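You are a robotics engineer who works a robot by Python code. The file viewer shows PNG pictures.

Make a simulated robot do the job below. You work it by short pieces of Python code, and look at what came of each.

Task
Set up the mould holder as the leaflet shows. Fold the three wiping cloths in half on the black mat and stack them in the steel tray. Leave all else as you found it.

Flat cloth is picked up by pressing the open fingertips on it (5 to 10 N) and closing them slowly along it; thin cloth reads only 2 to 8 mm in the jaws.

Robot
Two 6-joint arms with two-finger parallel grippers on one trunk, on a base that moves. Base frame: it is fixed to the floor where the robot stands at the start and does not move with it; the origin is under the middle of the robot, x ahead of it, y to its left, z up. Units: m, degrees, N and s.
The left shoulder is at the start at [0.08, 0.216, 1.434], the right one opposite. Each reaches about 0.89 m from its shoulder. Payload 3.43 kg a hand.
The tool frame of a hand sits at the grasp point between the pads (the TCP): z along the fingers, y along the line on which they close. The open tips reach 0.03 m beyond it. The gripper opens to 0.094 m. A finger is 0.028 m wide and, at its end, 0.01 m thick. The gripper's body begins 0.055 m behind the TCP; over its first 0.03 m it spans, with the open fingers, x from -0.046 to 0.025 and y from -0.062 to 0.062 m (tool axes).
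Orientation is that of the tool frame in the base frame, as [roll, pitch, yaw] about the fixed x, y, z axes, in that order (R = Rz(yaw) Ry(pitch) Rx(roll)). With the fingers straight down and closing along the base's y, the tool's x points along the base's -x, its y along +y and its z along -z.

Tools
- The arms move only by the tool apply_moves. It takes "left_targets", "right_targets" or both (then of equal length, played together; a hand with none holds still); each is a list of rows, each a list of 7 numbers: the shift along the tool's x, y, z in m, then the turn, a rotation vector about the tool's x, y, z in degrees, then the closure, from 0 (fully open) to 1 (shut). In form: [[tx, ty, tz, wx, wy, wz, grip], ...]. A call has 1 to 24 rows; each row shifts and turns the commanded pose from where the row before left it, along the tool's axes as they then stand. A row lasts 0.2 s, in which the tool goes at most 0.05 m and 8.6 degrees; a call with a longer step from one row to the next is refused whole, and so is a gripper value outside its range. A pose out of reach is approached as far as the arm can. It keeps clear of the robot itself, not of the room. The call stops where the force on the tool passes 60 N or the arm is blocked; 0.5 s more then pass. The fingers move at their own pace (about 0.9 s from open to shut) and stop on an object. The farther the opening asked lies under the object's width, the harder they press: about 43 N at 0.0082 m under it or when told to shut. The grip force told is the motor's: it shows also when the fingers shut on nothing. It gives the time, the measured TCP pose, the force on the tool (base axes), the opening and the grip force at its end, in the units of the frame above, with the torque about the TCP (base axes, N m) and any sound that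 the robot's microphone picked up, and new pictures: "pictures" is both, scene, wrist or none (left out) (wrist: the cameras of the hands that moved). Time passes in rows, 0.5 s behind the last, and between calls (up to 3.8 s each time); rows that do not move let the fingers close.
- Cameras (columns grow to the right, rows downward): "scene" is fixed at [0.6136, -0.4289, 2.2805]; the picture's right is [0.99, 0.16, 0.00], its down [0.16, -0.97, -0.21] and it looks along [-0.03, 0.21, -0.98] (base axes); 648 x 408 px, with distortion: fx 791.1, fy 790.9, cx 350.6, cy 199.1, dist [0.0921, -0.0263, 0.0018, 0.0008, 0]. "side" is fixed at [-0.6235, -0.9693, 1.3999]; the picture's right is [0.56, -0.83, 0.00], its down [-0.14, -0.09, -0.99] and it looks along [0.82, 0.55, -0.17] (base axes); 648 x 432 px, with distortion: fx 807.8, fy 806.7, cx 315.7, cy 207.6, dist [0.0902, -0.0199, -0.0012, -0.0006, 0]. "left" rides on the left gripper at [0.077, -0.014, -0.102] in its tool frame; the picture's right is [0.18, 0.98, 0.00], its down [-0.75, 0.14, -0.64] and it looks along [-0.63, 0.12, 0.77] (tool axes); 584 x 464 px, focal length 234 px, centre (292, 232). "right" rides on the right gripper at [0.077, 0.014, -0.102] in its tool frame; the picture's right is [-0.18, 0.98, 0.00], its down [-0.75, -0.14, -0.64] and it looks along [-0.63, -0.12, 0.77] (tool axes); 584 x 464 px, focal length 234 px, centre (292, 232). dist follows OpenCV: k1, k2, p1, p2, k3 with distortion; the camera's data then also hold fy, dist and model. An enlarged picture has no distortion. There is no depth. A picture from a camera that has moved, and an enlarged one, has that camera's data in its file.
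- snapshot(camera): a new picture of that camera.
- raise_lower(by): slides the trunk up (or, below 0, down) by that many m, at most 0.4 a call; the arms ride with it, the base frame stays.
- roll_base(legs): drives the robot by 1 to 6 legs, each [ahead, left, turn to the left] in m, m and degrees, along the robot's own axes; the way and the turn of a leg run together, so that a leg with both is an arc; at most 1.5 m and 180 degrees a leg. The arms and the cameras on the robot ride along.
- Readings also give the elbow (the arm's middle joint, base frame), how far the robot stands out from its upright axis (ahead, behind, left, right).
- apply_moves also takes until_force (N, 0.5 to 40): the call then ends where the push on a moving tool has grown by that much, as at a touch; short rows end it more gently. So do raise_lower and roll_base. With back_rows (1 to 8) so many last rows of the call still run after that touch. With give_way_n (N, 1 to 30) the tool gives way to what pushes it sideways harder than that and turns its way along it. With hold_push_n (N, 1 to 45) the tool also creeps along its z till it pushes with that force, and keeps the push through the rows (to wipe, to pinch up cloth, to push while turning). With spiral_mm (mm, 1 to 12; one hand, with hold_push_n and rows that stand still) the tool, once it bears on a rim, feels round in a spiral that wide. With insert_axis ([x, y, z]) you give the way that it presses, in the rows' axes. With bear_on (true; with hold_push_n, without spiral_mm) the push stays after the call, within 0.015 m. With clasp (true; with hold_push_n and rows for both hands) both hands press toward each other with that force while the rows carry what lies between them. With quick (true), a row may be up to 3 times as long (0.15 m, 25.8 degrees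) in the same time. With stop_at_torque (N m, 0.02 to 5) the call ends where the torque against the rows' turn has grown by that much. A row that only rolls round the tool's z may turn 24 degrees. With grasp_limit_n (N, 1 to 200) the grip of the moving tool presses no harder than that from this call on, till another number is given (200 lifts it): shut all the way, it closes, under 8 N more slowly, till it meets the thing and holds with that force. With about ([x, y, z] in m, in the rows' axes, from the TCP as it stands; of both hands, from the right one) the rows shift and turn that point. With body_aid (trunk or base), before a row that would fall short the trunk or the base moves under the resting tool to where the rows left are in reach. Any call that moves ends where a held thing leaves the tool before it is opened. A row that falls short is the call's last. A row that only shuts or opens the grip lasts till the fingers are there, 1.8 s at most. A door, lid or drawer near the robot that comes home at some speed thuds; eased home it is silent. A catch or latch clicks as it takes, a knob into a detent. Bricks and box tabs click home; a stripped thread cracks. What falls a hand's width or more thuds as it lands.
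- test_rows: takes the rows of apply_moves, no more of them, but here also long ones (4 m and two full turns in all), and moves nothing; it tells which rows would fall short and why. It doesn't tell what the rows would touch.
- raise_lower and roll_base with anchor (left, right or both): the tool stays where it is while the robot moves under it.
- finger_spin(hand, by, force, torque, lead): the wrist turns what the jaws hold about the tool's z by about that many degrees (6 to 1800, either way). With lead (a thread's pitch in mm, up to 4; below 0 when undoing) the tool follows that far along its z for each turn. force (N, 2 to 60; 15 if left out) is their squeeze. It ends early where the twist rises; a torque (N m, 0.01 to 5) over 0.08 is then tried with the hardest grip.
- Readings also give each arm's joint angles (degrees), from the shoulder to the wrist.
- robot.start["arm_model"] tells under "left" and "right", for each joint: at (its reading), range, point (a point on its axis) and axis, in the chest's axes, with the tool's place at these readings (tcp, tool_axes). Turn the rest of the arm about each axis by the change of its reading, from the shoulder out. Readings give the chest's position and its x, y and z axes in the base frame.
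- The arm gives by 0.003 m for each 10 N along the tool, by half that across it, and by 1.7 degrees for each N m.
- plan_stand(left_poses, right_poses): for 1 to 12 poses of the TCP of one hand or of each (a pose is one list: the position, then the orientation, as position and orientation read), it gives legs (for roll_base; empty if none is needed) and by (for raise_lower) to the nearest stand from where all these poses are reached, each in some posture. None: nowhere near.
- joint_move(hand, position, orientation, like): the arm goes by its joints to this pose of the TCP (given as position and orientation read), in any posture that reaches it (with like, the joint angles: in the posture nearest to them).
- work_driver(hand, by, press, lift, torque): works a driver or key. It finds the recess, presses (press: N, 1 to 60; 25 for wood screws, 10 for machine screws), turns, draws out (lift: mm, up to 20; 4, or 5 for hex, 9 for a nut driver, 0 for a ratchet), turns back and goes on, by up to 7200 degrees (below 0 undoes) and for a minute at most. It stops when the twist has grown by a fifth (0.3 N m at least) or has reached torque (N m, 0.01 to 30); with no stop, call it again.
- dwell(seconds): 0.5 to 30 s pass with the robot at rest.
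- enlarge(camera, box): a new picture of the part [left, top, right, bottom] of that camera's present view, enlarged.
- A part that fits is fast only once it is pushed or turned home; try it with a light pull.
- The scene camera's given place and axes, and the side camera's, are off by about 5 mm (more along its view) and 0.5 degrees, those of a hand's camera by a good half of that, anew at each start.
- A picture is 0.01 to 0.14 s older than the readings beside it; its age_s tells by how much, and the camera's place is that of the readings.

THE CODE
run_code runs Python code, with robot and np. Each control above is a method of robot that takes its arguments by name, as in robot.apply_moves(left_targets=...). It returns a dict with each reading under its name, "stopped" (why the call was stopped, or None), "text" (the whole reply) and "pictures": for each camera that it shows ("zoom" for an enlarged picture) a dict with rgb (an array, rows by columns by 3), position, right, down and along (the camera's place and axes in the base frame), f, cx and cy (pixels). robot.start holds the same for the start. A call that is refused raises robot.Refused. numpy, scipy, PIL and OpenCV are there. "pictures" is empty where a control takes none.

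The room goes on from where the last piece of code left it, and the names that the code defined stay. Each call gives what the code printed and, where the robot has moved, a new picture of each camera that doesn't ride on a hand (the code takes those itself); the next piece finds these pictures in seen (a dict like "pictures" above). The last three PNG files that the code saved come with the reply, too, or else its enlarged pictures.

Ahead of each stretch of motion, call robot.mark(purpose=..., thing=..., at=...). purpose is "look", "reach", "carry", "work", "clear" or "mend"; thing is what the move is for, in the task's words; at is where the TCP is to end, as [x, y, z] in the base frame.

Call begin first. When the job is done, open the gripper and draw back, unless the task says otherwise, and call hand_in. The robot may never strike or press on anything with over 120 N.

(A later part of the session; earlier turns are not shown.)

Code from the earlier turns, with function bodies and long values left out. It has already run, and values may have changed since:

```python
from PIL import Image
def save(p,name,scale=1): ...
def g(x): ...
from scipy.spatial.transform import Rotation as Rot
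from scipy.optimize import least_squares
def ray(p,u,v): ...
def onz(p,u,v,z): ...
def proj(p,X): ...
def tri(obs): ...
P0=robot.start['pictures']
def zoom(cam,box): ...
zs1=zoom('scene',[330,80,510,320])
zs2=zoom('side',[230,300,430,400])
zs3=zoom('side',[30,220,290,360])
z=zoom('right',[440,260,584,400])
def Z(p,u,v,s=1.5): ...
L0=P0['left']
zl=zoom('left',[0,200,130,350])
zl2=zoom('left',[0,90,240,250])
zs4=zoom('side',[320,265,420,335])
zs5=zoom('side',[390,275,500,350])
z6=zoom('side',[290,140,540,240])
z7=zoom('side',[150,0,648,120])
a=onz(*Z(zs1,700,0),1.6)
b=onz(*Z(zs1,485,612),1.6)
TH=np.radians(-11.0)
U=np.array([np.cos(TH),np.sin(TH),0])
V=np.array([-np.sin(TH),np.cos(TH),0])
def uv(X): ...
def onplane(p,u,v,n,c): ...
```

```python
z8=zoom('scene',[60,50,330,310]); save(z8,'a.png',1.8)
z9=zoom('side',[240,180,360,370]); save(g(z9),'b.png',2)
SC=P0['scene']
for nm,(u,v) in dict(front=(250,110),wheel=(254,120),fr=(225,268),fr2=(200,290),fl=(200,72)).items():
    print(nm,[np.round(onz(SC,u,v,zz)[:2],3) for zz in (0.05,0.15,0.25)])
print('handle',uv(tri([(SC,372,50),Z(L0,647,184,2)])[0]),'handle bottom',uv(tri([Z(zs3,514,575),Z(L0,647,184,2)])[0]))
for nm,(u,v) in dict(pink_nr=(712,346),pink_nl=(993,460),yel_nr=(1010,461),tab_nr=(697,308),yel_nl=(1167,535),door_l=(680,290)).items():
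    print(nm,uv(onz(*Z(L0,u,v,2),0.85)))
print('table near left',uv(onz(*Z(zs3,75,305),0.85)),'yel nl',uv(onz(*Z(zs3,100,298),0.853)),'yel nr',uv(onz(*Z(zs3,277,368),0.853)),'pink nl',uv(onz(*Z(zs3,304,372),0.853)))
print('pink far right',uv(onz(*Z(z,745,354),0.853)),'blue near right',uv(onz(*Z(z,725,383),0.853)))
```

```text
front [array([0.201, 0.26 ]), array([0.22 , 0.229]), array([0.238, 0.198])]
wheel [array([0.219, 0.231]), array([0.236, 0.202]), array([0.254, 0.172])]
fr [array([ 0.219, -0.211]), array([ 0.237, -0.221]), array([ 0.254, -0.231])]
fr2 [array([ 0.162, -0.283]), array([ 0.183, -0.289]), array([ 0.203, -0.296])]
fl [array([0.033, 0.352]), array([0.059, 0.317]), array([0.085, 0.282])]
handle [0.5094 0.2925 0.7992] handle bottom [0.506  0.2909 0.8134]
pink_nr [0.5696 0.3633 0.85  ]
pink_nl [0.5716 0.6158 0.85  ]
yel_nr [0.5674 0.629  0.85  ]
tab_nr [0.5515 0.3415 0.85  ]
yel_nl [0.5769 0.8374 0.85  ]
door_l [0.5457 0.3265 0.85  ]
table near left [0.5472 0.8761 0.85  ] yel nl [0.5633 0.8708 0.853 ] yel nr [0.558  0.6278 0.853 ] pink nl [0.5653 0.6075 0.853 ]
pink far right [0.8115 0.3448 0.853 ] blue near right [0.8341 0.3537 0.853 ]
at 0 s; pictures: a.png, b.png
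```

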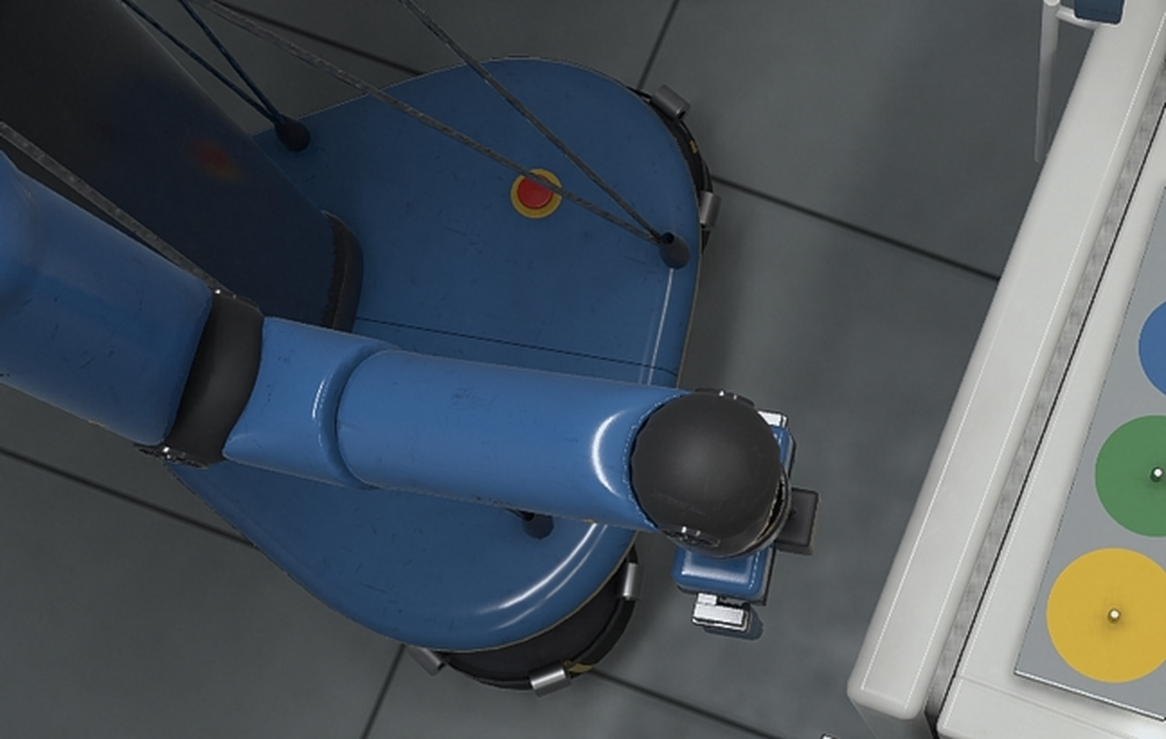

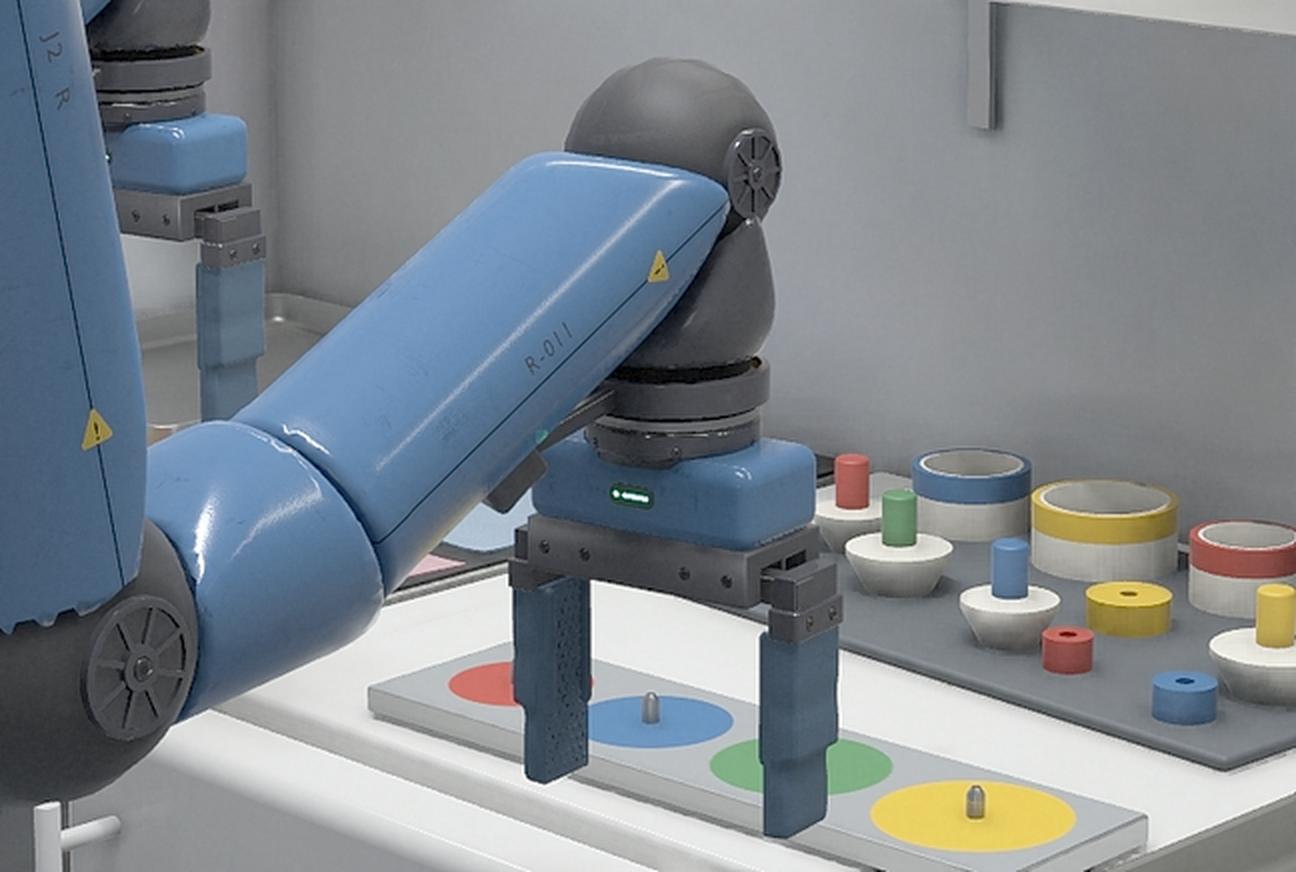

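```python
W=np.array([0.4357,-0.2396,0.9676+0.205])
print('wrist px',(proj(z9,W)+.5)*2-.5,'r',107/2/z9['f']*((W-z9['position'])@z9['along']), 'top',onplane(*Z(z9,672,58,2),np.array([0.83,0.56,0]),W@np.array([0.83,0.56,0])))
AM=robot.start['arm_model']
def fk(hand,q,full=False):
    m=AM[hand];R=np.eye(3);t=np.zeros(3);pts=[]
    for i in range(7):
        ax=np.array(m['axis'][i]);p=np.array(m['point'][i])
        pts.append(R@p+t)
        if np.linalg.norm(ax)<.5: continue
        Ri=Rot.from_rotvec(ax/np.linalg.norm(ax)*np.radians(q[i]-m['at'][i])).as_matrix()
        t=t+R@(p-Ri@p);R=R@Ri
    T=R@np.array(m['tcp'])+t;A=R@np.array(m['tool_axes']).T
    return (T,A,pts) if full else (T,A)
def Rz(d): return Rot.from_euler('z',d,degrees=True).as_matrix()
def ik(hand,pos,R,chest,head,q0=None):
    Rb=Rz(head);p=Rb.T@(np.array(pos)-chest);Rr=Rb.T@R
    m=AM[hand];idx=[0,1,3,4,5,6];lo=np.array(m['range'])[idx,0];hi=np.array(m['range'])[idx,1]
    def f(x):
        q=np.zeros(7);q[idx]=x;T,A=fk(hand,q)
        return np.r_[T-p,0.2*Rot.from_matrix(A@Rr.T).as_rotvec()]
    x0=np.clip(np.array(q0 if q0 is not None else [0,40,0,60,0,-80,0.])[idx],lo+.1,hi-.1)
    s=least_squares(f,x0,bounds=(lo,hi),x_scale=50)
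    q=np.zeros(7);q[idx]=s.x
    pts=[Rb@a+chest for a in fk(hand,q,True)[2]]
    return q,np.linalg.norm(s.fun),pts
def XY(u,v,z): return u*U+v*V+np.array([0,0,z])
RD=np.diag([-1.,1,-1])
def ori(yaw=0,tilt=0):
    # yaw relative to counter, tilt>0: fingers point forward/down
    return Rz(np.degrees(TH)+yaw)@Rot.from_euler('y',-tilt,degrees=True).as_matrix()@RD
print(ori(0,25))
T=dict(bring=(1.042,0.2,0.89),gring=(1.032,-0.084,0.89),rpin=(0.68,0.16,0.95),ypin=(0.693,-0.108,0.95),ypinl=(0.693,-0.108,0.89))
for ub,vb,zc in [(0.25,0.27,1.30),(0.25,0.27,1.36),(0.25,0.27,1.43),(0.25,0.2,1.33)]:
    print('stand',ub,vb,zc)
    for n,t in T.items():
        for tl in (0,20,28):
            q,e,pts=ik('right',XY(*t),ori(0,tl),XY(ub,vb,zc),np.degrees(TH))
            print('  ',n,tl,np.round(q),round(e,4),'elbow',np.round(uv(pts[3]),2),'wrist',np.round(uv(pts[5]),3))
```

```text
wrist px [677.0053 159.8842] r 0.03762166295029886 top [ 0.4347 -0.2382  1.2089]
[[-0.8897  0.1908  0.4149]
 [ 0.1729  0.9816 -0.0806]
 [-0.4226  0.     -0.9063]]
stand 0.25 0.27 1.3
   bring 0 [-12.  67.   0.  12.   0. -70.  12.] 0.0517 elbow [0.67 0.12 1.2 ] wrist [0.971 0.186 1.103]
   bring 20 [-13.  66.   0.  12.  -5. -57.  15.] 0.0074 elbow [0.67 0.13 1.18] wrist [0.962 0.198 1.083]
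   bring 28 [-13.  55.   0.  33.  -7. -60.  15.] 0.0 elbow [0.64 0.13 1.12] wrist [0.946 0.2   1.071]
   gring 0 [ 11.  67.   0.  12.   0. -71. -11.] 0.0438 elbow [ 0.67 -0.01  1.19] wrist [ 0.972 -0.072  1.102]
   gring 20 [ 12.  62.   0.  20.   5. -62. -14.] 0.0 elbow [ 0.66 -0.02  1.16] wrist [ 0.962 -0.084  1.083]
   gring 28 [ 13.  50.   0.  41.   7. -65. -14.] 0.0 elbow [ 0.63 -0.01  1.1 ] wrist [ 0.936 -0.084  1.071]
   rpin 0 [ -17.    2.    0.  128.    0. -115.   17.] 0.062 elbow [0.38 0.07 0.94] wrist [0.634 0.146 1.115]
   rpin 20 [ -21.    1.    0.  134.   -8. -115.   16.] 0.0052 elbow [0.37 0.07 0.94] wrist [0.606 0.159 1.138]
   rpin 28 [ -23.   -2.    0.  137.  -11. -108.   17.] 0.0 elbow [0.35 0.06 0.94] wrist [0.584 0.16  1.131]
   ypin 0 [  24.    8.    0.  121.   -0. -115.  -24.] 0.0587 elbow [0.41 0.02 0.95] wrist [ 0.654 -0.091  1.118]
   ypin 20 [  29.    7.    0.  128.   11. -115.  -23.] 0.0045 elbow [0.4  0.02 0.94] wrist [ 0.62  -0.107  1.139]
   ypin 28 [  31.    3.    0.  130.   15. -108.  -23.] 0.0 elbow [0.38 0.03 0.94] wrist [ 0.597 -0.108  1.131]
   ypinl 0 [  24.    8.    0.  113.   -0. -115.  -24.] 0.0261 elbow [0.41 0.02 0.95] wrist [ 0.676 -0.1    1.079]
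   ypinl 20 [  29.    2.    0.  121.   10. -105.  -25.] 0.0 elbow [0.37 0.03 0.94] wrist [ 0.623 -0.108  1.083]
   ypinl 28 [ 31.  -2.   0. 124.  14. -97. -26.] 0.0 elbow [0.35 0.04 0.94] wrist [ 0.597 -0.108  1.071]
stand 0.25 0.27 1.36
   bring 0 [-12.  63.   0.  12.   0. -63.  12.] 0.0664 elbow [0.66 0.12 1.23] wrist [0.953 0.182 1.109]
   bring 20 [-13.  60.   0.  12.  -5. -49.  15.] 0.0247 elbow [0.66 0.13 1.21] wrist [0.941 0.192 1.086]
   bring 28 [-13.  59.   0.  12.  -9. -43.  18.] 0.0101 elbow [0.65 0.13 1.21] wrist [0.934 0.196 1.072]
   gring 0 [ 11.  63.   0.  12.   0. -64. -11.] 0.0585 elbow [ 0.66 -0.01  1.23] wrist [ 0.953 -0.068  1.108]
   gring 20 [ 12.  60.   0.  12.   5. -51. -15.] 0.0162 elbow [ 0.66 -0.02  1.21] wrist [ 0.941 -0.079  1.085]
   gring 28 [ 13.  59.   0.  12.   9. -44. -18.] 0.0014 elbow [ 0.65 -0.02  1.21] wrist [ 0.934 -0.083  1.071]
   rpin 0 [ -17.    3.    0.  119.    0. -115.   17.] 0.0296 elbow [0.38 0.07 1.  ] wrist [0.658 0.153 1.137]
   rpin 20 [ -21.   -3.    0.  127.   -7. -105.   18.] 0.0 elbow [0.34 0.06 1.  ] wrist [0.61  0.16  1.143]
   rpin 28 [-23.  -8.   0. 130. -10. -95.  19.] 0.0 elbow [0.32 0.05 1.  ] wrist [0.584 0.16  1.131]
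   ypin 0 [  24.    8.    0.  113.   -0. -115.  -24.] 0.0261 elbow [0.41 0.02 1.01] wrist [ 0.676 -0.1    1.139]
   ypin 20 [  29.    2.    0.  121.   10. -105.  -25.] 0.0 elbow [0.37 0.03 1.  ] wrist [ 0.623 -0.108  1.143]
   ypin 28 [ 31.  -2.   0. 124.  14. -97. -26.] 0.0 elbow [0.35 0.04 1.  ] wrist [ 0.597 -0.108  1.131]
   ypinl 0 [  24.    9.    0.  104.   -0. -113.  -24.] 0.0 elbow [0.41 0.02 1.01] wrist [ 0.693 -0.108  1.095]
   ypinl 20 [ 29.  -2.   0. 114.  10. -94. -27.] 0.0 elbow [0.35 0.04 1.  ] wrist [ 0.623 -0.108  1.083]
   ypinl 28 [ 31.  -6.   0. 116.  14. -86. -29.] 0.0 elbow [0.33 0.05 1.  ] wrist [ 0.597 -0.108  1.071]
stand 0.25 0.27 1.43
   bring 0 [-12.  57.   0.  12.   0. -54.  12.] 0.0889 elbow [0.65 0.12 1.26] wrist [0.927 0.177 1.12 ]
   bring 20 [-13.  55.   0.  12.  -6. -41.  16.] 0.0512 elbow [0.64 0.12 1.25] wrist [0.911 0.184 1.094]
   bring 28 [-13.  53.   0.  12.  -9. -34.  19.] 0.0389 elbow [0.63 0.13 1.24] wrist [0.903 0.187 1.081]
   gring 0 [ 11.  57.   0.  12.   0. -55. -11.] 0.0809 elbow [ 0.65 -0.01  1.26] wrist [ 0.927 -0.063  1.118]
   gring 20 [ 12.  55.   0.  12.   5. -41. -15.] 0.0426 elbow [ 0.64 -0.01  1.25] wrist [ 0.911 -0.071  1.092]
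   gring 28 [ 13.  53.   0.  12.   9. -35. -18.] 0.0301 elbow [ 0.63 -0.01  1.24] wrist [ 0.902 -0.074  1.079]
   rpin 0 [ -17.    3.    0.  109.    0. -112.   17.] 0.0 elbow [0.38 0.07 1.07] wrist [0.68  0.16  1.155]
   rpin 20 [-21.  -8.   0. 118.  -7. -92.  19.] 0.0 elbow [0.32 0.05 1.07] wrist [0.61  0.16  1.143]
   rpin 28 [-23. -12.   0. 120. -10. -82.  22.] 0.0 elbow [0.29 0.04 1.07] wrist [0.584 0.16  1.131]
   ypin 0 [  24.    8.    0.  103.   -0. -111.  -24.] 0.0 elbow [0.41 0.02 1.08] wrist [ 0.693 -0.108  1.155]
   ypin 20 [ 29.  -2.   0. 112.  10. -93. -27.] 0.0 elbow [0.35 0.04 1.07] wrist [ 0.623 -0.108  1.143]
   ypin 28 [ 31.  -6.   0. 114.  14. -84. -30.] 0.0 elbow [0.33 0.05 1.07] wrist [ 0.597 -0.108  1.131]
   ypinl 0 [  24.    7.    0.   94.   -0. -100.  -24.] 0.0 elbow [0.4  0.02 1.07] wrist [ 0.693 -0.108  1.095]
   ypinl 20 [ 29.  -3.   0. 103.  10. -82. -29.] 0.0 elbow [0.34 0.05 1.07] wrist [ 0.623 -0.108  1.083]
   ypinl 28 [ 31.  -7.   0. 104.  15. -74. -32.] 0.0 elbow [0.32 0.06 1.07] wrist [ 0.597 -0.108  1.071]
stand 0.25 0.2 1.33
   bring 0 [-17.  65.   0.  12.   0. -64.  17.] 0.0708 elbow [0.66 0.08 1.21] wrist [0.949 0.172 1.107]
   bring 20 [-18.  63.   0.  12.  -7. -52.  21.] 0.0296 elbow [0.65 0.09 1.2 ] wrist [0.935 0.186 1.085]
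   bring 28 [-19.  62.   0.  12. -12. -46.  25.] 0.0152 elbow [0.65 0.1  1.19] wrist [0.928 0.192 1.072]
   gring 0 [  6.  65.   0.  12.   0. -69.  -6.] 0.0435 elbow [ 0.67 -0.05  1.21] wrist [ 0.972 -0.078  1.103]
   gring 20 [  6.  59.   0.  20.   2. -60.  -7.] 0.0 elbow [ 0.66 -0.05  1.18] wrist [ 0.962 -0.084  1.083]
   gring 28 [  6.  48.   0.  41.   3. -61.  -7.] 0.0 elbow [ 0.62 -0.05  1.11] wrist [ 0.936 -0.084  1.071]
   rpin 0 [ -27.    7.    0.  118.    0. -115.   27.] 0.0433 elbow [0.4  0.02 0.97] wrist [0.652 0.146 1.128]
   rpin 20 [ -32.    4.    0.  125.  -11. -112.   26.] 0.0 elbow [0.38 0.02 0.97] wrist [0.61  0.16  1.143]
   rpin 28 [ -35.   -0.    0.  128.  -16. -103.   28.] 0.0 elbow [0.36 0.   0.97] wrist [0.584 0.16  1.131]
   ypin 0 [  14.    4.    0.  122.   -0. -115.  -14.] 0.0451 elbow [ 0.39 -0.03  0.97] wrist [ 0.66  -0.099  1.127]
   ypin 20 [  17.    0.    0.  129.    6. -110.  -14.] 0.0 elbow [ 0.37 -0.03  0.97] wrist [ 0.623 -0.108  1.143]
   ypin 28 [  19.   -4.    0.  132.    9. -101.  -15.] 0.0 elbow [ 0.34 -0.02  0.97] wrist [ 0.597 -0.108  1.131]
   ypinl 0 [  14.    5.    0.  113.   -0. -115.  -14.] 0.0121 elbow [ 0.4  -0.03  0.97] wrist [ 0.684 -0.106  1.088]
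   ypinl 20 [ 17.  -4.   0. 122.   6. -99. -16.] 0.0 elbow [ 0.34 -0.02  0.97] wrist [ 0.623 -0.108  1.083]
   ypinl 28 [ 19.  -9.   0. 125.   9. -89. -17.] 0.0 elbow [ 0.31 -0.01  0.97] wrist [ 0.597 -0.108  1.071]
at 0 s; pictures: none, as the robot has not moved
```

```python
ST={'r':robot.start}
def upd(r):
    ST['r']=r; return r
def leg_to(u,v,head=np.degrees(TH)):
    x,y,h=ST['r']['robot x, y, heading']
    d=Rz(-h)@(XY(u,v,0)-np.array([x,y,0])); th=np.radians(head-h)
    if abs(th)<1e-4: return [d[0],d[1],0.]
    M=np.array([[np.sin(th),-(1-np.cos(th))],[1-np.cos(th),np.sin(th)]])/th
    a=np.linalg.solve(M,d[:2]); return [float(a[0]),float(a[1]),float(head-h)]
leg=leg_to(0.26,0.27);print(leg)
robot.mark(purpose='reach',thing='mould holder parts',at=XY(0.695,0.03,0.968).tolist())
r=upd(robot.roll_base(legs=[leg]));print(r['text'])
print(uv([*r['robot x, y, heading'][:2],0]))
L1=robot.snapshot(camera='left')['pictures']['left'];R1=robot.snapshot(camera='right')['pictures']['right']
save(L1,'a.png',2);save(R1,'b.png',2)
```

```text
[0.28377549901169546, 0.2434583260061902, -11.2]
t: 8.9
left_position: [0.8768, 0.2475, 1.0278]
left_orientation: [180.0, -0.1, 170.2]
left_contact_force: [-0.5, 0.5, -0.7]
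left_moment: [-0.04, -0.16, 0.0]
left_opening: 0.0938
left_grip_force: 0.1
left_joint angles: [-6.6, 28.9, 0.0, 85.8, 0.0, -114.7, 6.6]
left_elbow: [0.584, 0.333, 1.135]
right_position: [0.6589, -0.1172, 0.9669]
right_orientation: [180.0, -0.1, 170.1]
right_contact_force: [-1.3, 1.1, 1.3]
right_moment: [-0.18, -0.14, 0.01]
right_opening: 0.0938
right_grip_force: 0.1
right_joint angles: [3.9, 2.5, 0.0, 112.2, 0.0, -114.7, -3.8]
right_elbow: [0.362, -0.046, 1.074]
trunk travel left (down, up): [-0.766, 0.074]
robot x, y, heading: [0.2731, 0.1895, -10.0]
stands out: [0.64, 0.35, 0.34, 0.35]
chest position: [0.2712, 0.1935, 1.4343]
chest axes: [[0.9853, -0.1709, -0.0015], [0.1709, 0.9853, -0.0007], [0.0016, 0.0004, 1.0]]
stops so far: 1
stopped in leg 1: the robot was blocked (base on something outside, ahead, 0.27 m up); the commanded pose is now the measured one
[0.2319 0.2381 0.    ]
at 9 s; pictures: scene, side, a.png, b.png
```

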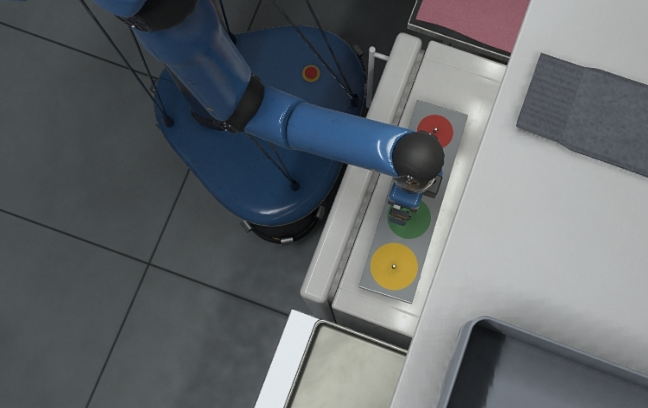

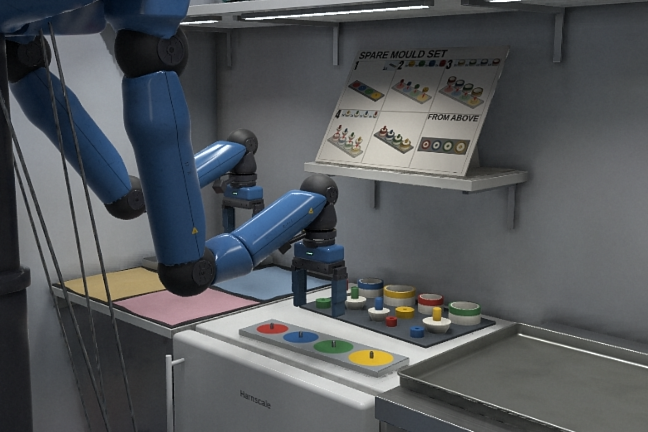

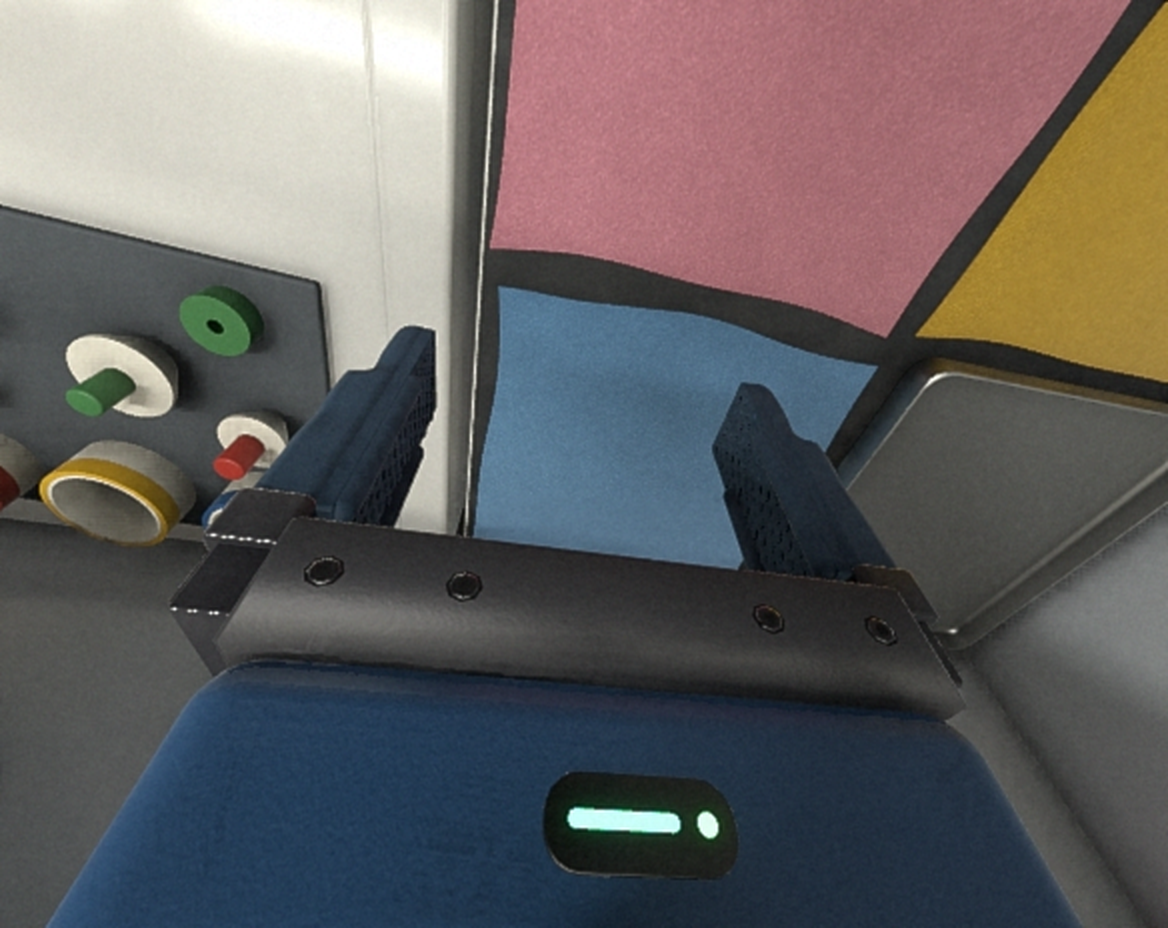

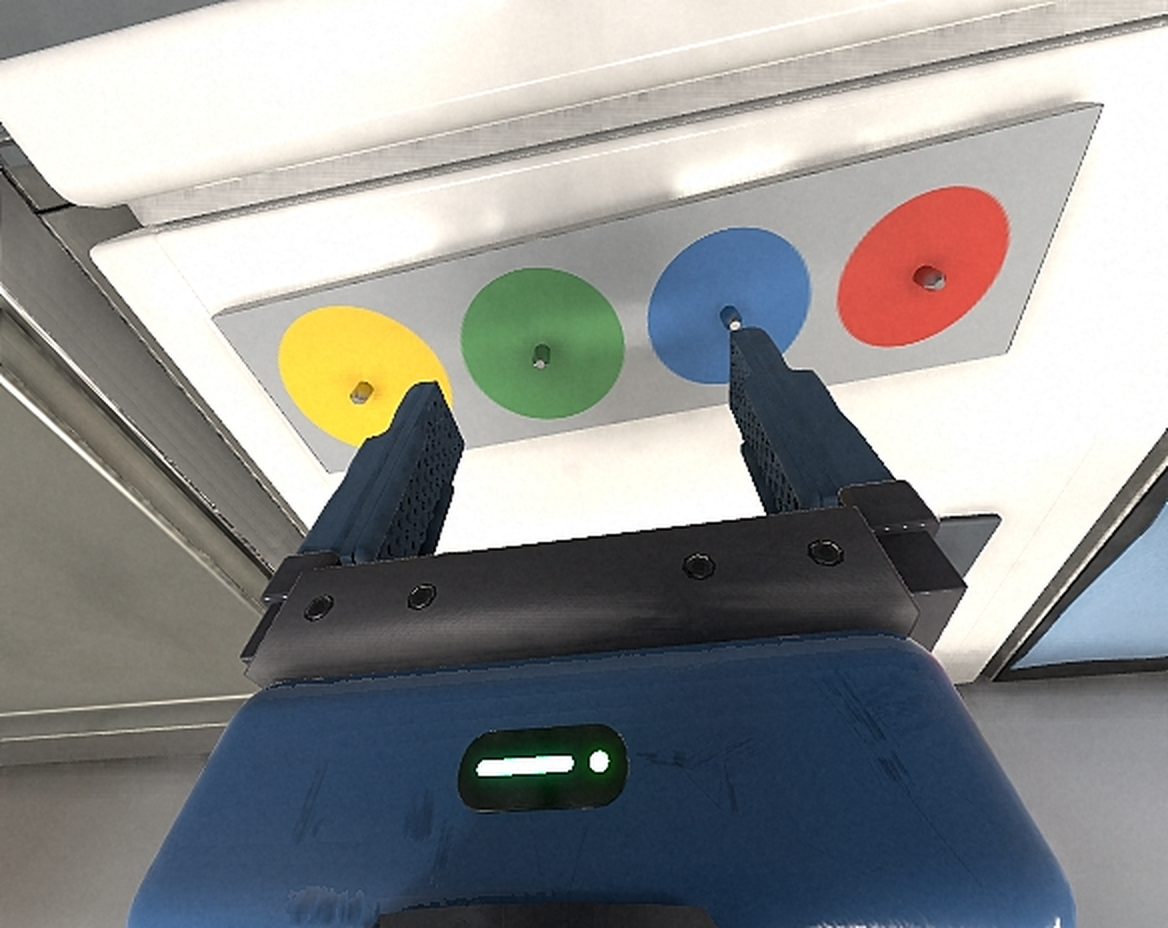

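```python
from scipy.ndimage import map_coordinates, gaussian_filter
from PIL import ImageDraw
def zoomat(cam,base,X,w=100):
    c=proj(base,X);H,Wd=base['rgb'].shape[:2];h=w*H/Wd
    l=int(np.clip(c[0]-w/2,0,Wd-w));t=int(np.clip(c[1]-h/2,0,H-h))
    return zoom(cam,[l,t,int(l+w),int(t+h)])
def circ(c,r,a): return np.stack([c[0]+r*np.cos(a),c[1]+r*np.sin(a),np.full_like(a,c[2])],-1)
def edges(p,c,r,srch=10,n=90,arc=None,feat=None,thr=3):
    a=np.linspace(0,2*np.pi,n,endpoint=False) if arc is None else np.linspace(arc[0],arc[1],n)
    P=proj(p,circ(c,r,a));Tn=proj(p,circ(c,r,a+1e-3))-P;Tn/=np.linalg.norm(Tn,axis=1)[:,None]
    N=np.stack([Tn[:,1],-Tn[:,0]],1);sg=np.sign(np.sum(N*(P-proj(p,np.array(c))),1));N*=sg[:,None]
    if '_s' not in p: p['_s']=gaussian_filter(p['rgb'].astype(float),(1,1,0))
    im=p['_s'];s=np.arange(-srch,srch+.01,.25);out=[]
    for i in range(len(a)):
        xy=P[i]+s[:,None]*N[i]
        if xy.min()<2 or xy[:,0].max()>im.shape[1]-3 or xy[:,1].max()>im.shape[0]-3: continue
        pr=np.stack([map_coordinates(im[...,k],[xy[:,1],xy[:,0]],order=1) for k in range(3)],1)
        if feat is None: gr=np.linalg.norm(np.gradient(pr,.25,axis=0),axis=1)
        else: gr=-np.gradient(feat(pr),.25)
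        gr=gaussian_filter(gr,2);j=np.argmax(gr)
        if gr[j]>thr and 2<j<len(s)-3: out.append(xy[j])
    return np.array(out).reshape(-1,2)
def rays(p,uvs):
    uvs=np.asarray(uvs,float);x=(uvs[:,0]-p['cx'])/p['f'];y=(uvs[:,1]-p['cy'])/p.get('fy',p['f'])
    return np.array(p['along'])+x[:,None]*np.array(p['right'])+y[:,None]*np.array(p['down'])
def backz(p,uvs,z):
    d=rays(p,uvs);o=np.array(p['position']);return o+d*((z-o[2])/d[:,2])[:,None]
def fitc(p,c,r,fixr=False,srch=(20,8,4),**k):
    c=np.array(c,float)
    for s_ in srch:
        E=edges(p,c,r,s_,**k)
        if len(E)<6: return c,r,E,9
        Q=backz(p,E,c[2])[:,:2]
        f=lambda x:(np.linalg.norm(Q-x[:2],axis=1)-(r if fixr else x[2]))*1000
        so=least_squares(f,[c[0],c[1],r],loss='cauchy',f_scale=0.15*s_/4)
        c[:2]=so.x[:2]; r=r if fixr else so.x[2]
    res=np.abs(f(so.x));return c,r,E[res<max(0.4,3*np.median(res))],float(np.median(res))
def draw(p,circs=(),pts=(),s=1):
    im=Image.fromarray(p['rgb'].astype(np.uint8)).resize((int(p['rgb'].shape[1]*s),int(p['rgb'].shape[0]*s)),Image.LANCZOS);d=ImageDraw.Draw(im)
    for c,r in circs:
        P=(proj(p,circ(c,r,np.linspace(0,2*np.pi,60)))+.5)*s-.5
        for q in P: d.ellipse([q[0]-1,q[1]-1,q[0]+1,q[1]+1],fill=(255,0,255))
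    for q in pts:
        q=(np.array(q)+.5)*s-.5; d.ellipse([q[0]-1,q[1]-1,q[0]+1,q[1]+1],fill=(0,255,255))
    return np.asarray(im)
def tile(ims,n=2):
    h=max(i.shape[0] for i in ims);w=max(i.shape[1] for i in ims)
    o=np.zeros((h*((len(ims)+n-1)//n),w*n,3),np.uint8)
    for k,i in enumerate(ims): o[(k//n)*h:(k//n)*h+i.shape[0],(k%n)*w:(k%n)*w+i.shape[1]]=i
    return o
sat=lambda pr:pr.max(1)-pr.min(1)
COL=['yellow','green','blue','red']
pin0={c:onz(*Z(zs1,*q),0.862) for c,q in zip(COL,[(420,479),(458,353),(493,238),(525,133)])}
rd0=dict(zip(COL,[0.044,0.0405,0.037,0.034]))
OBS=[];ims=[]
S1=seen['side']
for c in COL:
    zz=zoomat('right',R1,pin0[c],130)
    a=fitc(zz,pin0[c],rd0[c],feat=sat,srch=(30,10,4));b=fitc(zs1,pin0[c],rd0[c],feat=sat,srch=(8,4,3))
    zsd=zoomat('side',S1,pin0[c],108);d=fitc(zsd,pin0[c],rd0[c],feat=sat,srch=(20,8,4))
    print(c,'right',a[0],round(a[1],4),round(a[3],2),'scene',b[0],round(b[1],4),round(b[3],2),'side',d[0],round(d[1],4),round(d[3],2))
    OBS+=[('right',zz,'disc_'+c,a[2]),('scene',zs1,'disc_'+c,b[2]),('side',zsd,'disc_'+c,d[2])]
    ims.append(draw(zz,[(a[0],a[1])],a[2]))
save(tile(ims),'a.png')
zs10=zoom('side',[300,262,408,334]);save(zs10,'b.png',1.5)
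zl3=zoom('left',[0,120,170,290]);save(zl3,'c.png',1.8)
```

```text
yellow right [ 0.6604 -0.2339  0.862 ] 0.0414 0.05 scene [ 0.6616 -0.239   0.862 ] 0.0426 0.0 side [ 0.6611 -0.2331  0.862 ] 0.0426 0.03
green right [ 0.6734 -0.1434  0.862 ] 0.0387 0.02 scene [ 0.6751 -0.146   0.862 ] 0.0395 0.0 side [ 0.6736 -0.1403  0.862 ] 0.0396 0.04
blue right [ 0.6855 -0.0581  0.862 ] 0.036 0.03 scene [ 0.6877 -0.0588  0.862 ] 0.0366 0.01 side [ 0.6858 -0.0531  0.862 ] 0.0366 0.08
red right [0.6969 0.0218 0.862 ] 0.0331 0.04 scene [0.6994 0.0225 0.862 ] 0.0336 0.0 side [0.6967 0.0282 0.862 ] 0.0336 0.03
at 9 s; pictures: a.png, b.png, c.png
```

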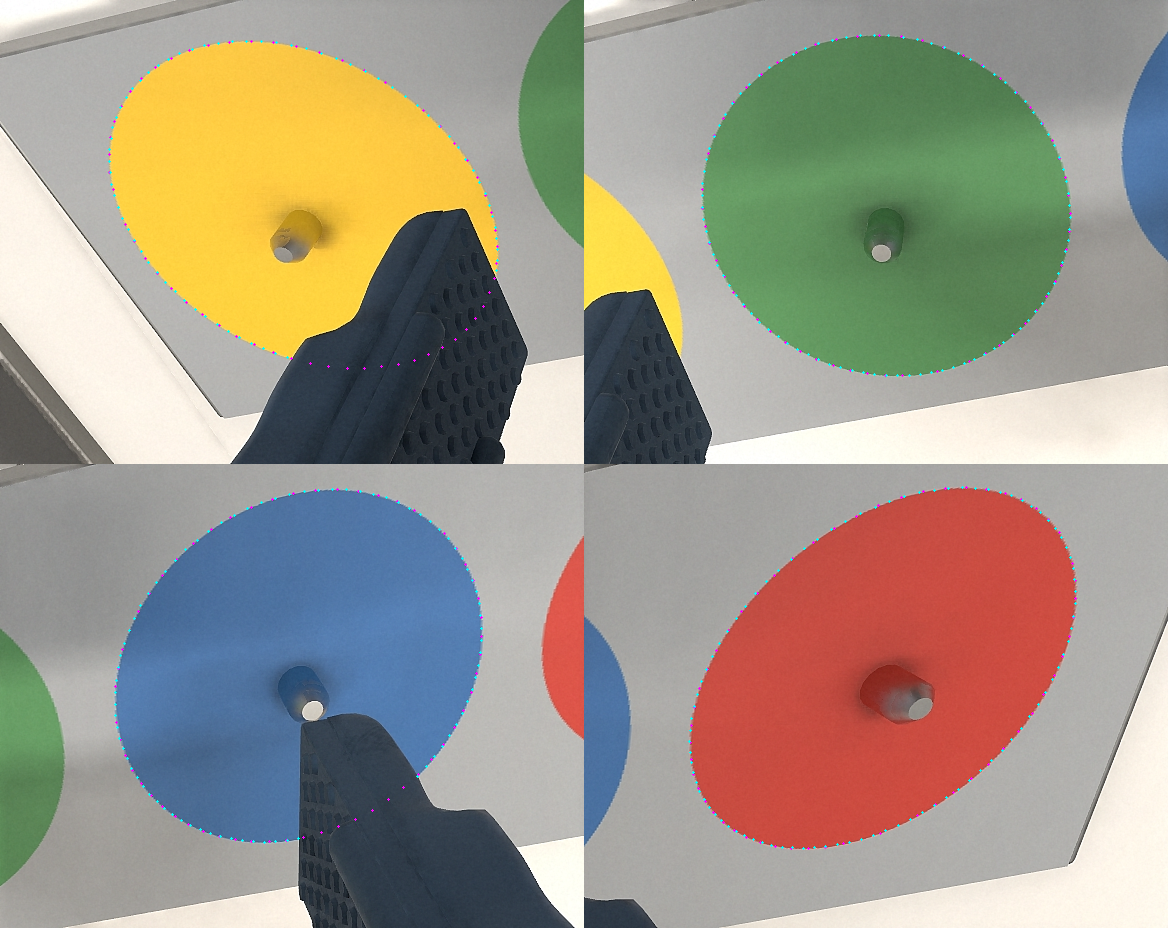

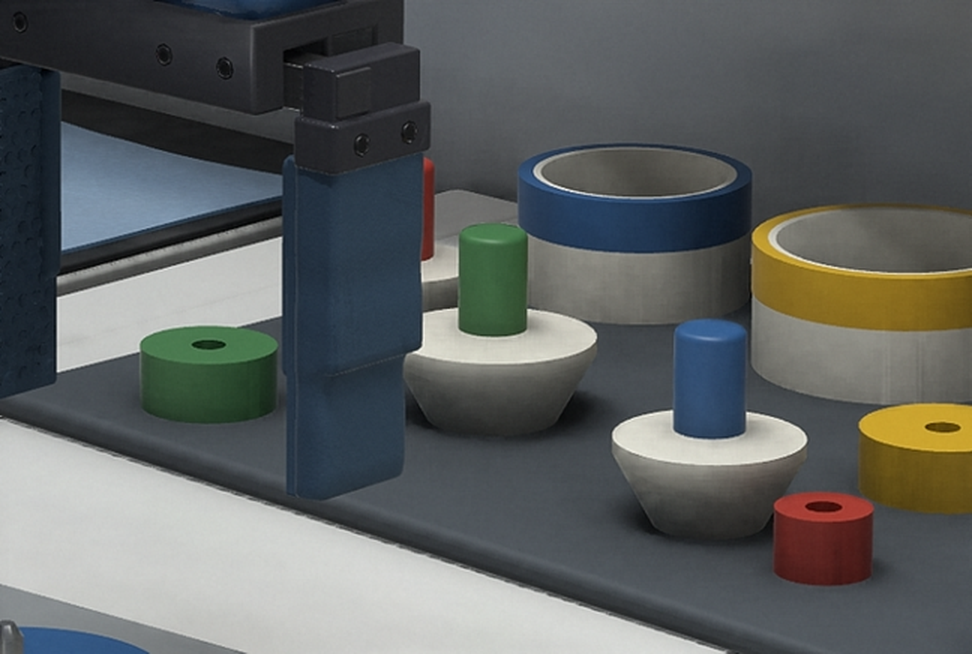

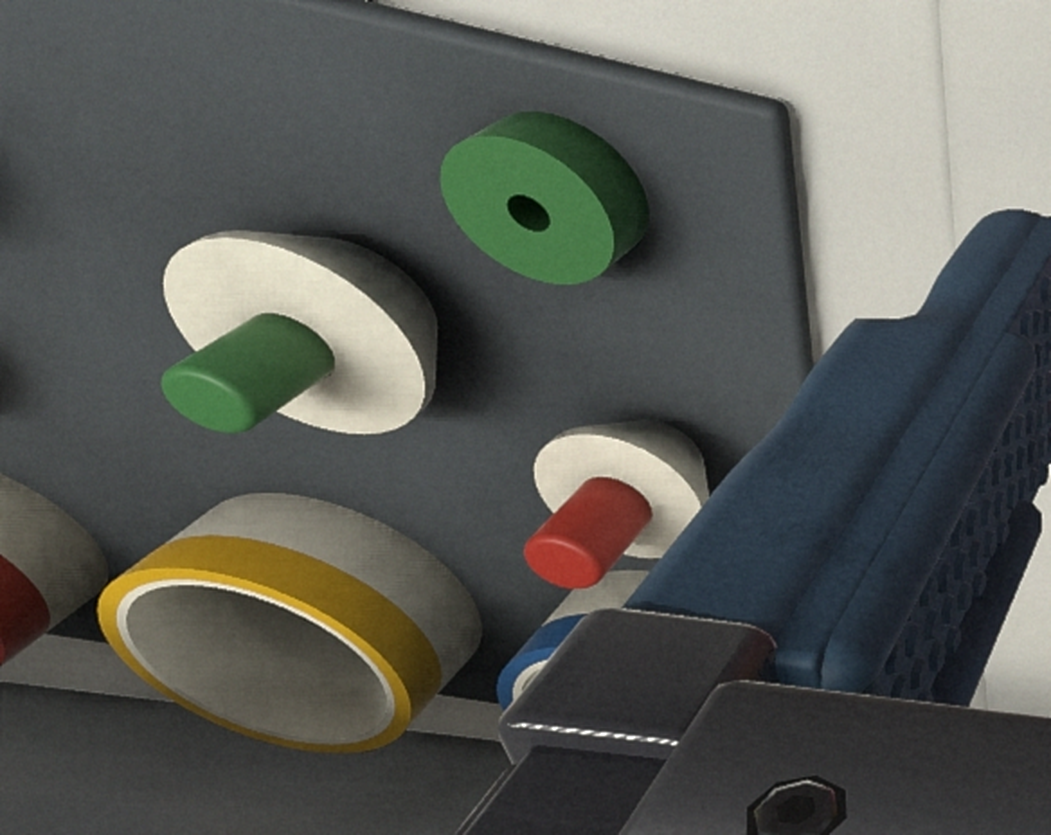

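```python
def poseof(r,h): return np.array(r[h+'_position']),Rot.from_euler('xyz',r[h+'_orientation'],degrees=True).as_matrix()
ims=[];FZ={}
for h,B in (('right',R1),('left',L1)):
    p,R=poseof(ST['r'],h)
    for sgn in (-1,1):
        zz=zoomat(h,B,p+R@np.array([0,sgn*0.05,0.012]),98);FZ[h,sgn]=zz
        pts=[proj(zz,p+R@np.array([x,sgn*y,zc])) for x in (-.014,.014) for y in (.0469,.0569) for zc in (.03,0)]
        print(h,sgn,np.round(pts,1).tolist())
        q=dict(zz);q['rgb']=g(zz);ims.append(draw(q,pts=pts))
save(tile(ims),'a.png',1.4)
```

```text
right -1 [[406.9, 232.5], [347.5, 412.9], [327.2, 244.5], [255.6, 425.4], [314.7, 27.3], [229.9, 195.5], [226.3, 42.5], [126.2, 211.8]]
right 1 [[212.2, 259.3], [288.8, 433.5], [305.0, 245.3], [398.7, 418.5], [216.7, 21.9], [306.1, 175.2], [321.6, 4.0], [433.3, 155.2]]
left -1 [[378.4, 263.6], [301.6, 436.7], [285.5, 249.4], [191.7, 421.5], [374.4, 25.1], [284.9, 176.8], [269.4, 6.9], [157.5, 156.5]]
left 1 [[183.8, 232.4], [243.2, 412.0], [263.5, 244.6], [335.1, 424.7], [276.5, 26.6], [361.4, 193.6], [364.9, 41.9], [465.1, 210.2]]
at 9 s; pictures: a.png
```

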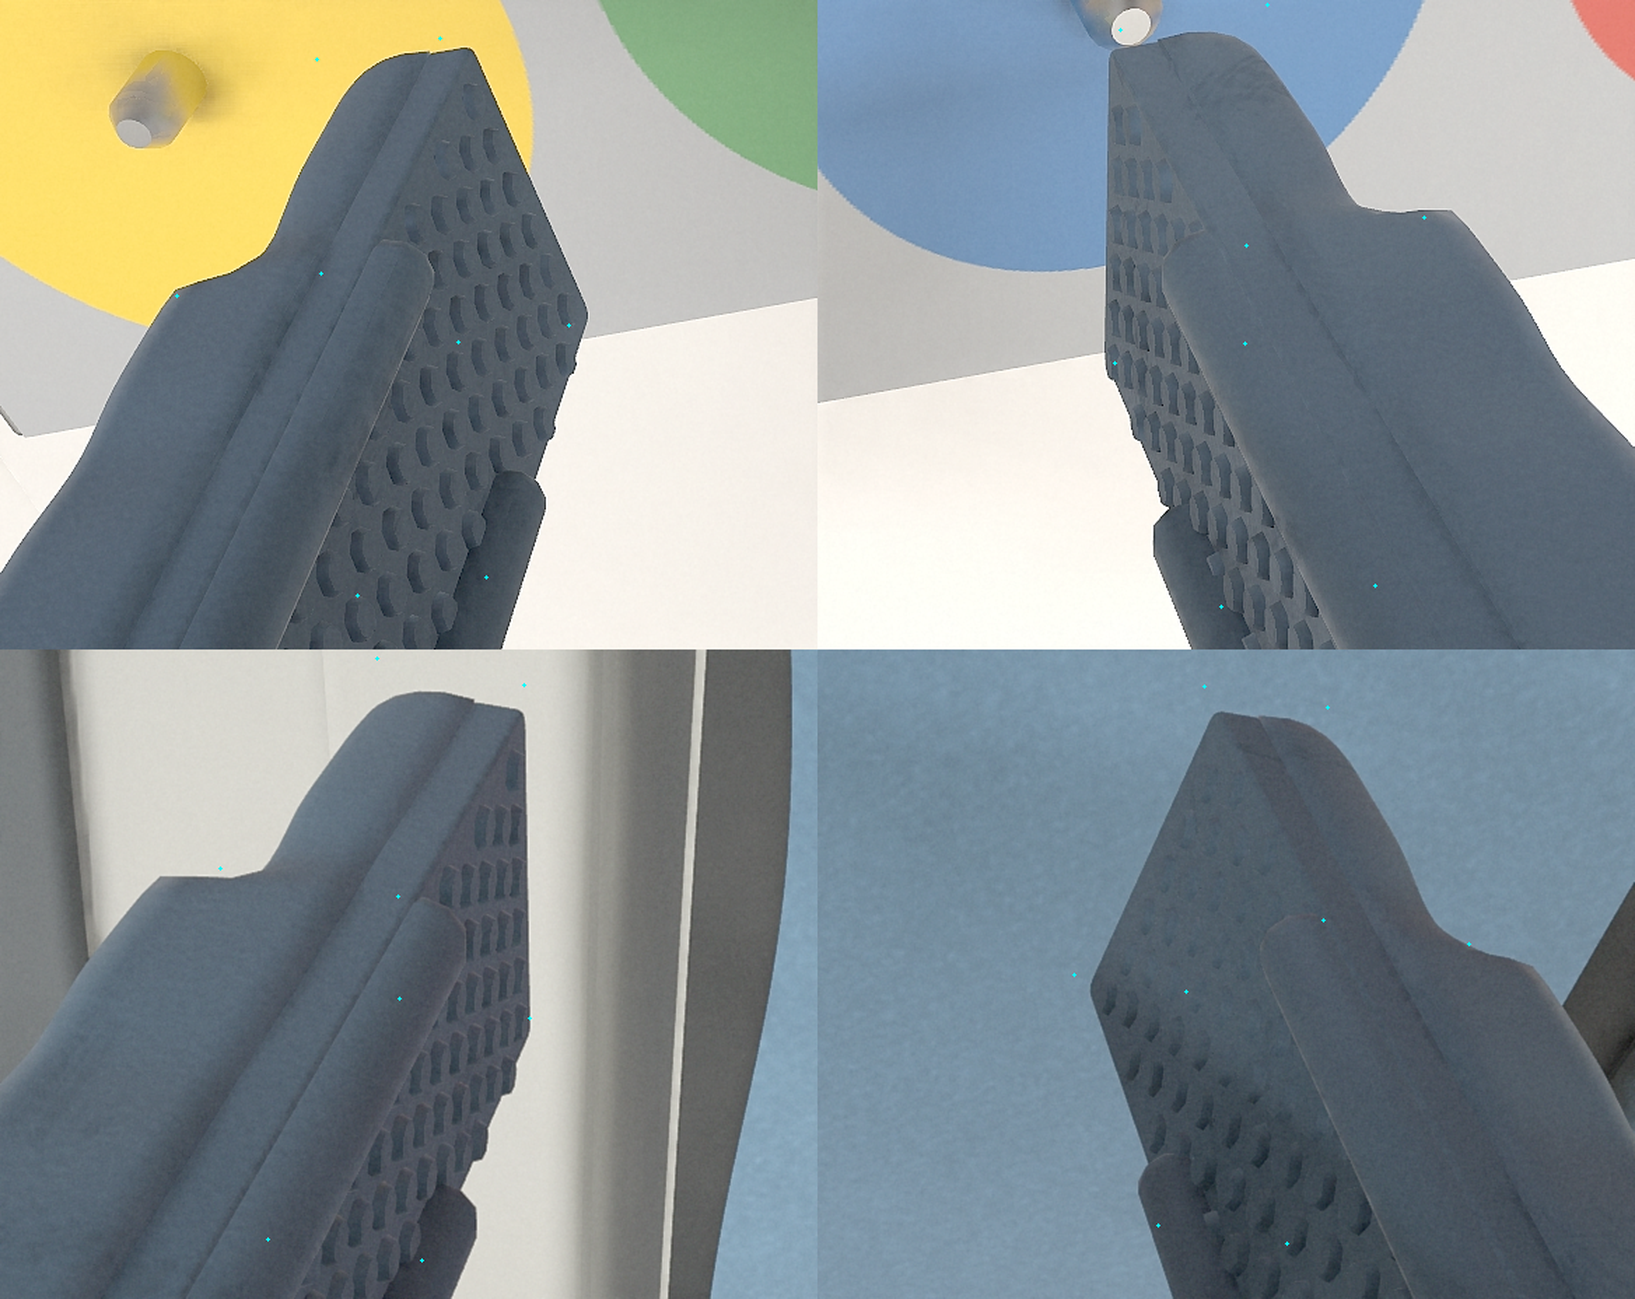

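```python
S8=1.8
# initial guesses
G={}
for c in COL: G['disc_'+c]=[pin0[c].copy(),dict(zip(COL,[.0425,.0395,.0365,.0335]))[c]]
RS=dict(zip(COL,[.021,.018,.015,.012]));RR=dict(zip(COL,[.0385,.0355,.0325,.0295]));RP=dict(zip(COL,[.029,.026,.023,.020]))
def addobs(cam,p,name,uvpx,s,z,r,**k):
    c0=onz(*Z(p,*uvpx,s),z);c,rr,E,res=fitc(p,c0,r,**k);OBS.append((cam,p,name,E));G.setdefault(name,[c,r])
    print(cam,name,uv(c),round(rr,4),len(E),round(res,2));DR.setdefault(id(p),[p,[],[]]);DR[id(p)][1].append((c,rr));DR[id(p)][2]+=list(E)
DR={}
val=lambda pr:pr.max(1)
k=dict(srch=(6,4,3),thr=2)
addobs('side',zs10,'sp_green',(208,345),1.5,.874,RS['green'],**k)
addobs('side',zs10,'sp_red',(823,507),1.5,.874,RS['red'],**k)
addobs('side',zs5,'sp_yellow',(138,299),1.5,.874,RS['yellow'],**k)
addobs('side',zs5,'sp_blue',(244,465),1.5,.874,RS['blue'],**k)
addobs('left',zl3,'sp_green',(529,212),S8,.874,RS['green'],**k)
addobs('left',zl,'sp_blue',(31,247),1.5,.874,RS['blue'],**k)
addobs('left',zl,'sp_red',(331,340),1.5,.874,RS['red'],**k)
kk=dict(srch=(8,5,3),thr=2,feat=val)
addobs('side',zs4,'pl_green',(343,318),1.5,.877,RP['green'],**kk)
addobs('side',zs4,'pl_blue',(568,424),1.5,.877,RP['blue'],**kk)
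addobs('side',zs4,'pl_red',(247,241),1.5,.877,RP['red'],**kk)
addobs('side',zs5,'pl_yellow',(416,399),1.5,.877,RP['yellow'],**kk)
addobs('left',zl3,'pl_green',(300,340),S8,.877,RP['green'],**kk)
addobs('left',zl3,'pl_red',(617,495),S8,.877,RP['red'],**kk)
kr=dict(srch=(5,4,3),thr=2,feat=lambda pr:-sat(pr))
for nm,p,q,s,cam in [('blue',zs4,(491,146),1.5,'side'),('yellow',zs4,(762,217),1.5,'side'),('red',zs5,(365,187),1.5,'side'),('green',zs5,(659,264),1.5,'side'),('yellow',zl3,(258,662),S8,'left'),('green',zl,(101,534),1.5,'left'),('red',zl,(378,585),1.5,'left')]:
    addobs(cam,p,'ri_'+nm,q,s,.892,RR[nm]-0.004,**kr)
for c,p in (('blue',zl2),('green',zl2)):
    a=fitc(p,pin0[c],G['disc_'+c][1],feat=sat,srch=(15,8,4));OBS.append(('left',p,'disc_'+c,a[2]));print(c,a[0],a[1],a[3])
a=fitc(z,pin0['red'],.0335,feat=sat,srch=(20,8,4));OBS.append(('right',z,'disc_red',a[2]));print(a[0],a[1],a[3])
save(tile([draw(p,cs,ps,1.2) for p,cs,ps in DR.values()]),'a.png')
```

```text
side sp_green [0.8818 0.2087 0.874 ] 0.0179 83 0.03
side sp_red [0.8859 0.0055 0.874 ] 0.0119 90 0.06
side sp_yellow [0.9581 0.0268 0.874 ] 0.0209 89 0.03
side sp_blue [ 0.8685 -0.0774  0.874 ] 0.0149 90 0.05
left sp_green [0.8882 0.2108 0.874 ] 0.018 88 0.03
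left sp_blue [ 0.8758 -0.0771  0.874 ] 0.0152 59 0.05
left sp_red [0.8935 0.0065 0.874 ] 0.0121 90 0.07
side pl_green [0.9326 0.1553 0.877 ] 0.027 81 0.05
side pl_blue [0.9029 0.0562 0.877 ] 0.024 80 0.04
side pl_red [0.9682 0.221  0.877 ] 0.021 43 0.04
side pl_yellow [ 0.9312 -0.0812  0.877 ] 0.03 82 0.04
left pl_green [0.9341 0.1475 0.877 ] 0.0274 80 0.07
left pl_red [0.9701 0.2138 0.877 ] 0.0214 60 0.11
side ri_blue [1.0408 0.2008 0.892 ] 0.0278 90 0.06
side ri_yellow [1.0364 0.1055 0.892 ] 0.0337 74 0.11
side ri_red [1.032  0.0102 0.892 ] 0.0248 79 0.12
side ri_green [ 1.0281 -0.085   0.892 ] 0.0313 63 0.12
left ri_yellow [1.0442 0.1064 0.892 ] 0.0343 90 0.08
left ri_green [ 1.0378 -0.0858  0.892 ] 0.0314 66 0.11
left ri_red [1.0422 0.0107 0.892 ] 0.0253 83 0.1
blue [ 0.6876 -0.0577  0.862 ] 0.03694225735685341 0.042731504028128975
green [ 0.6755 -0.1457  0.862 ] 0.03996133842310343 0.03354885860217677
[0.6943 0.0208 0.862 ] 0.03333800868833819 0.10545840080398994
at 9 s; pictures: a.png
```

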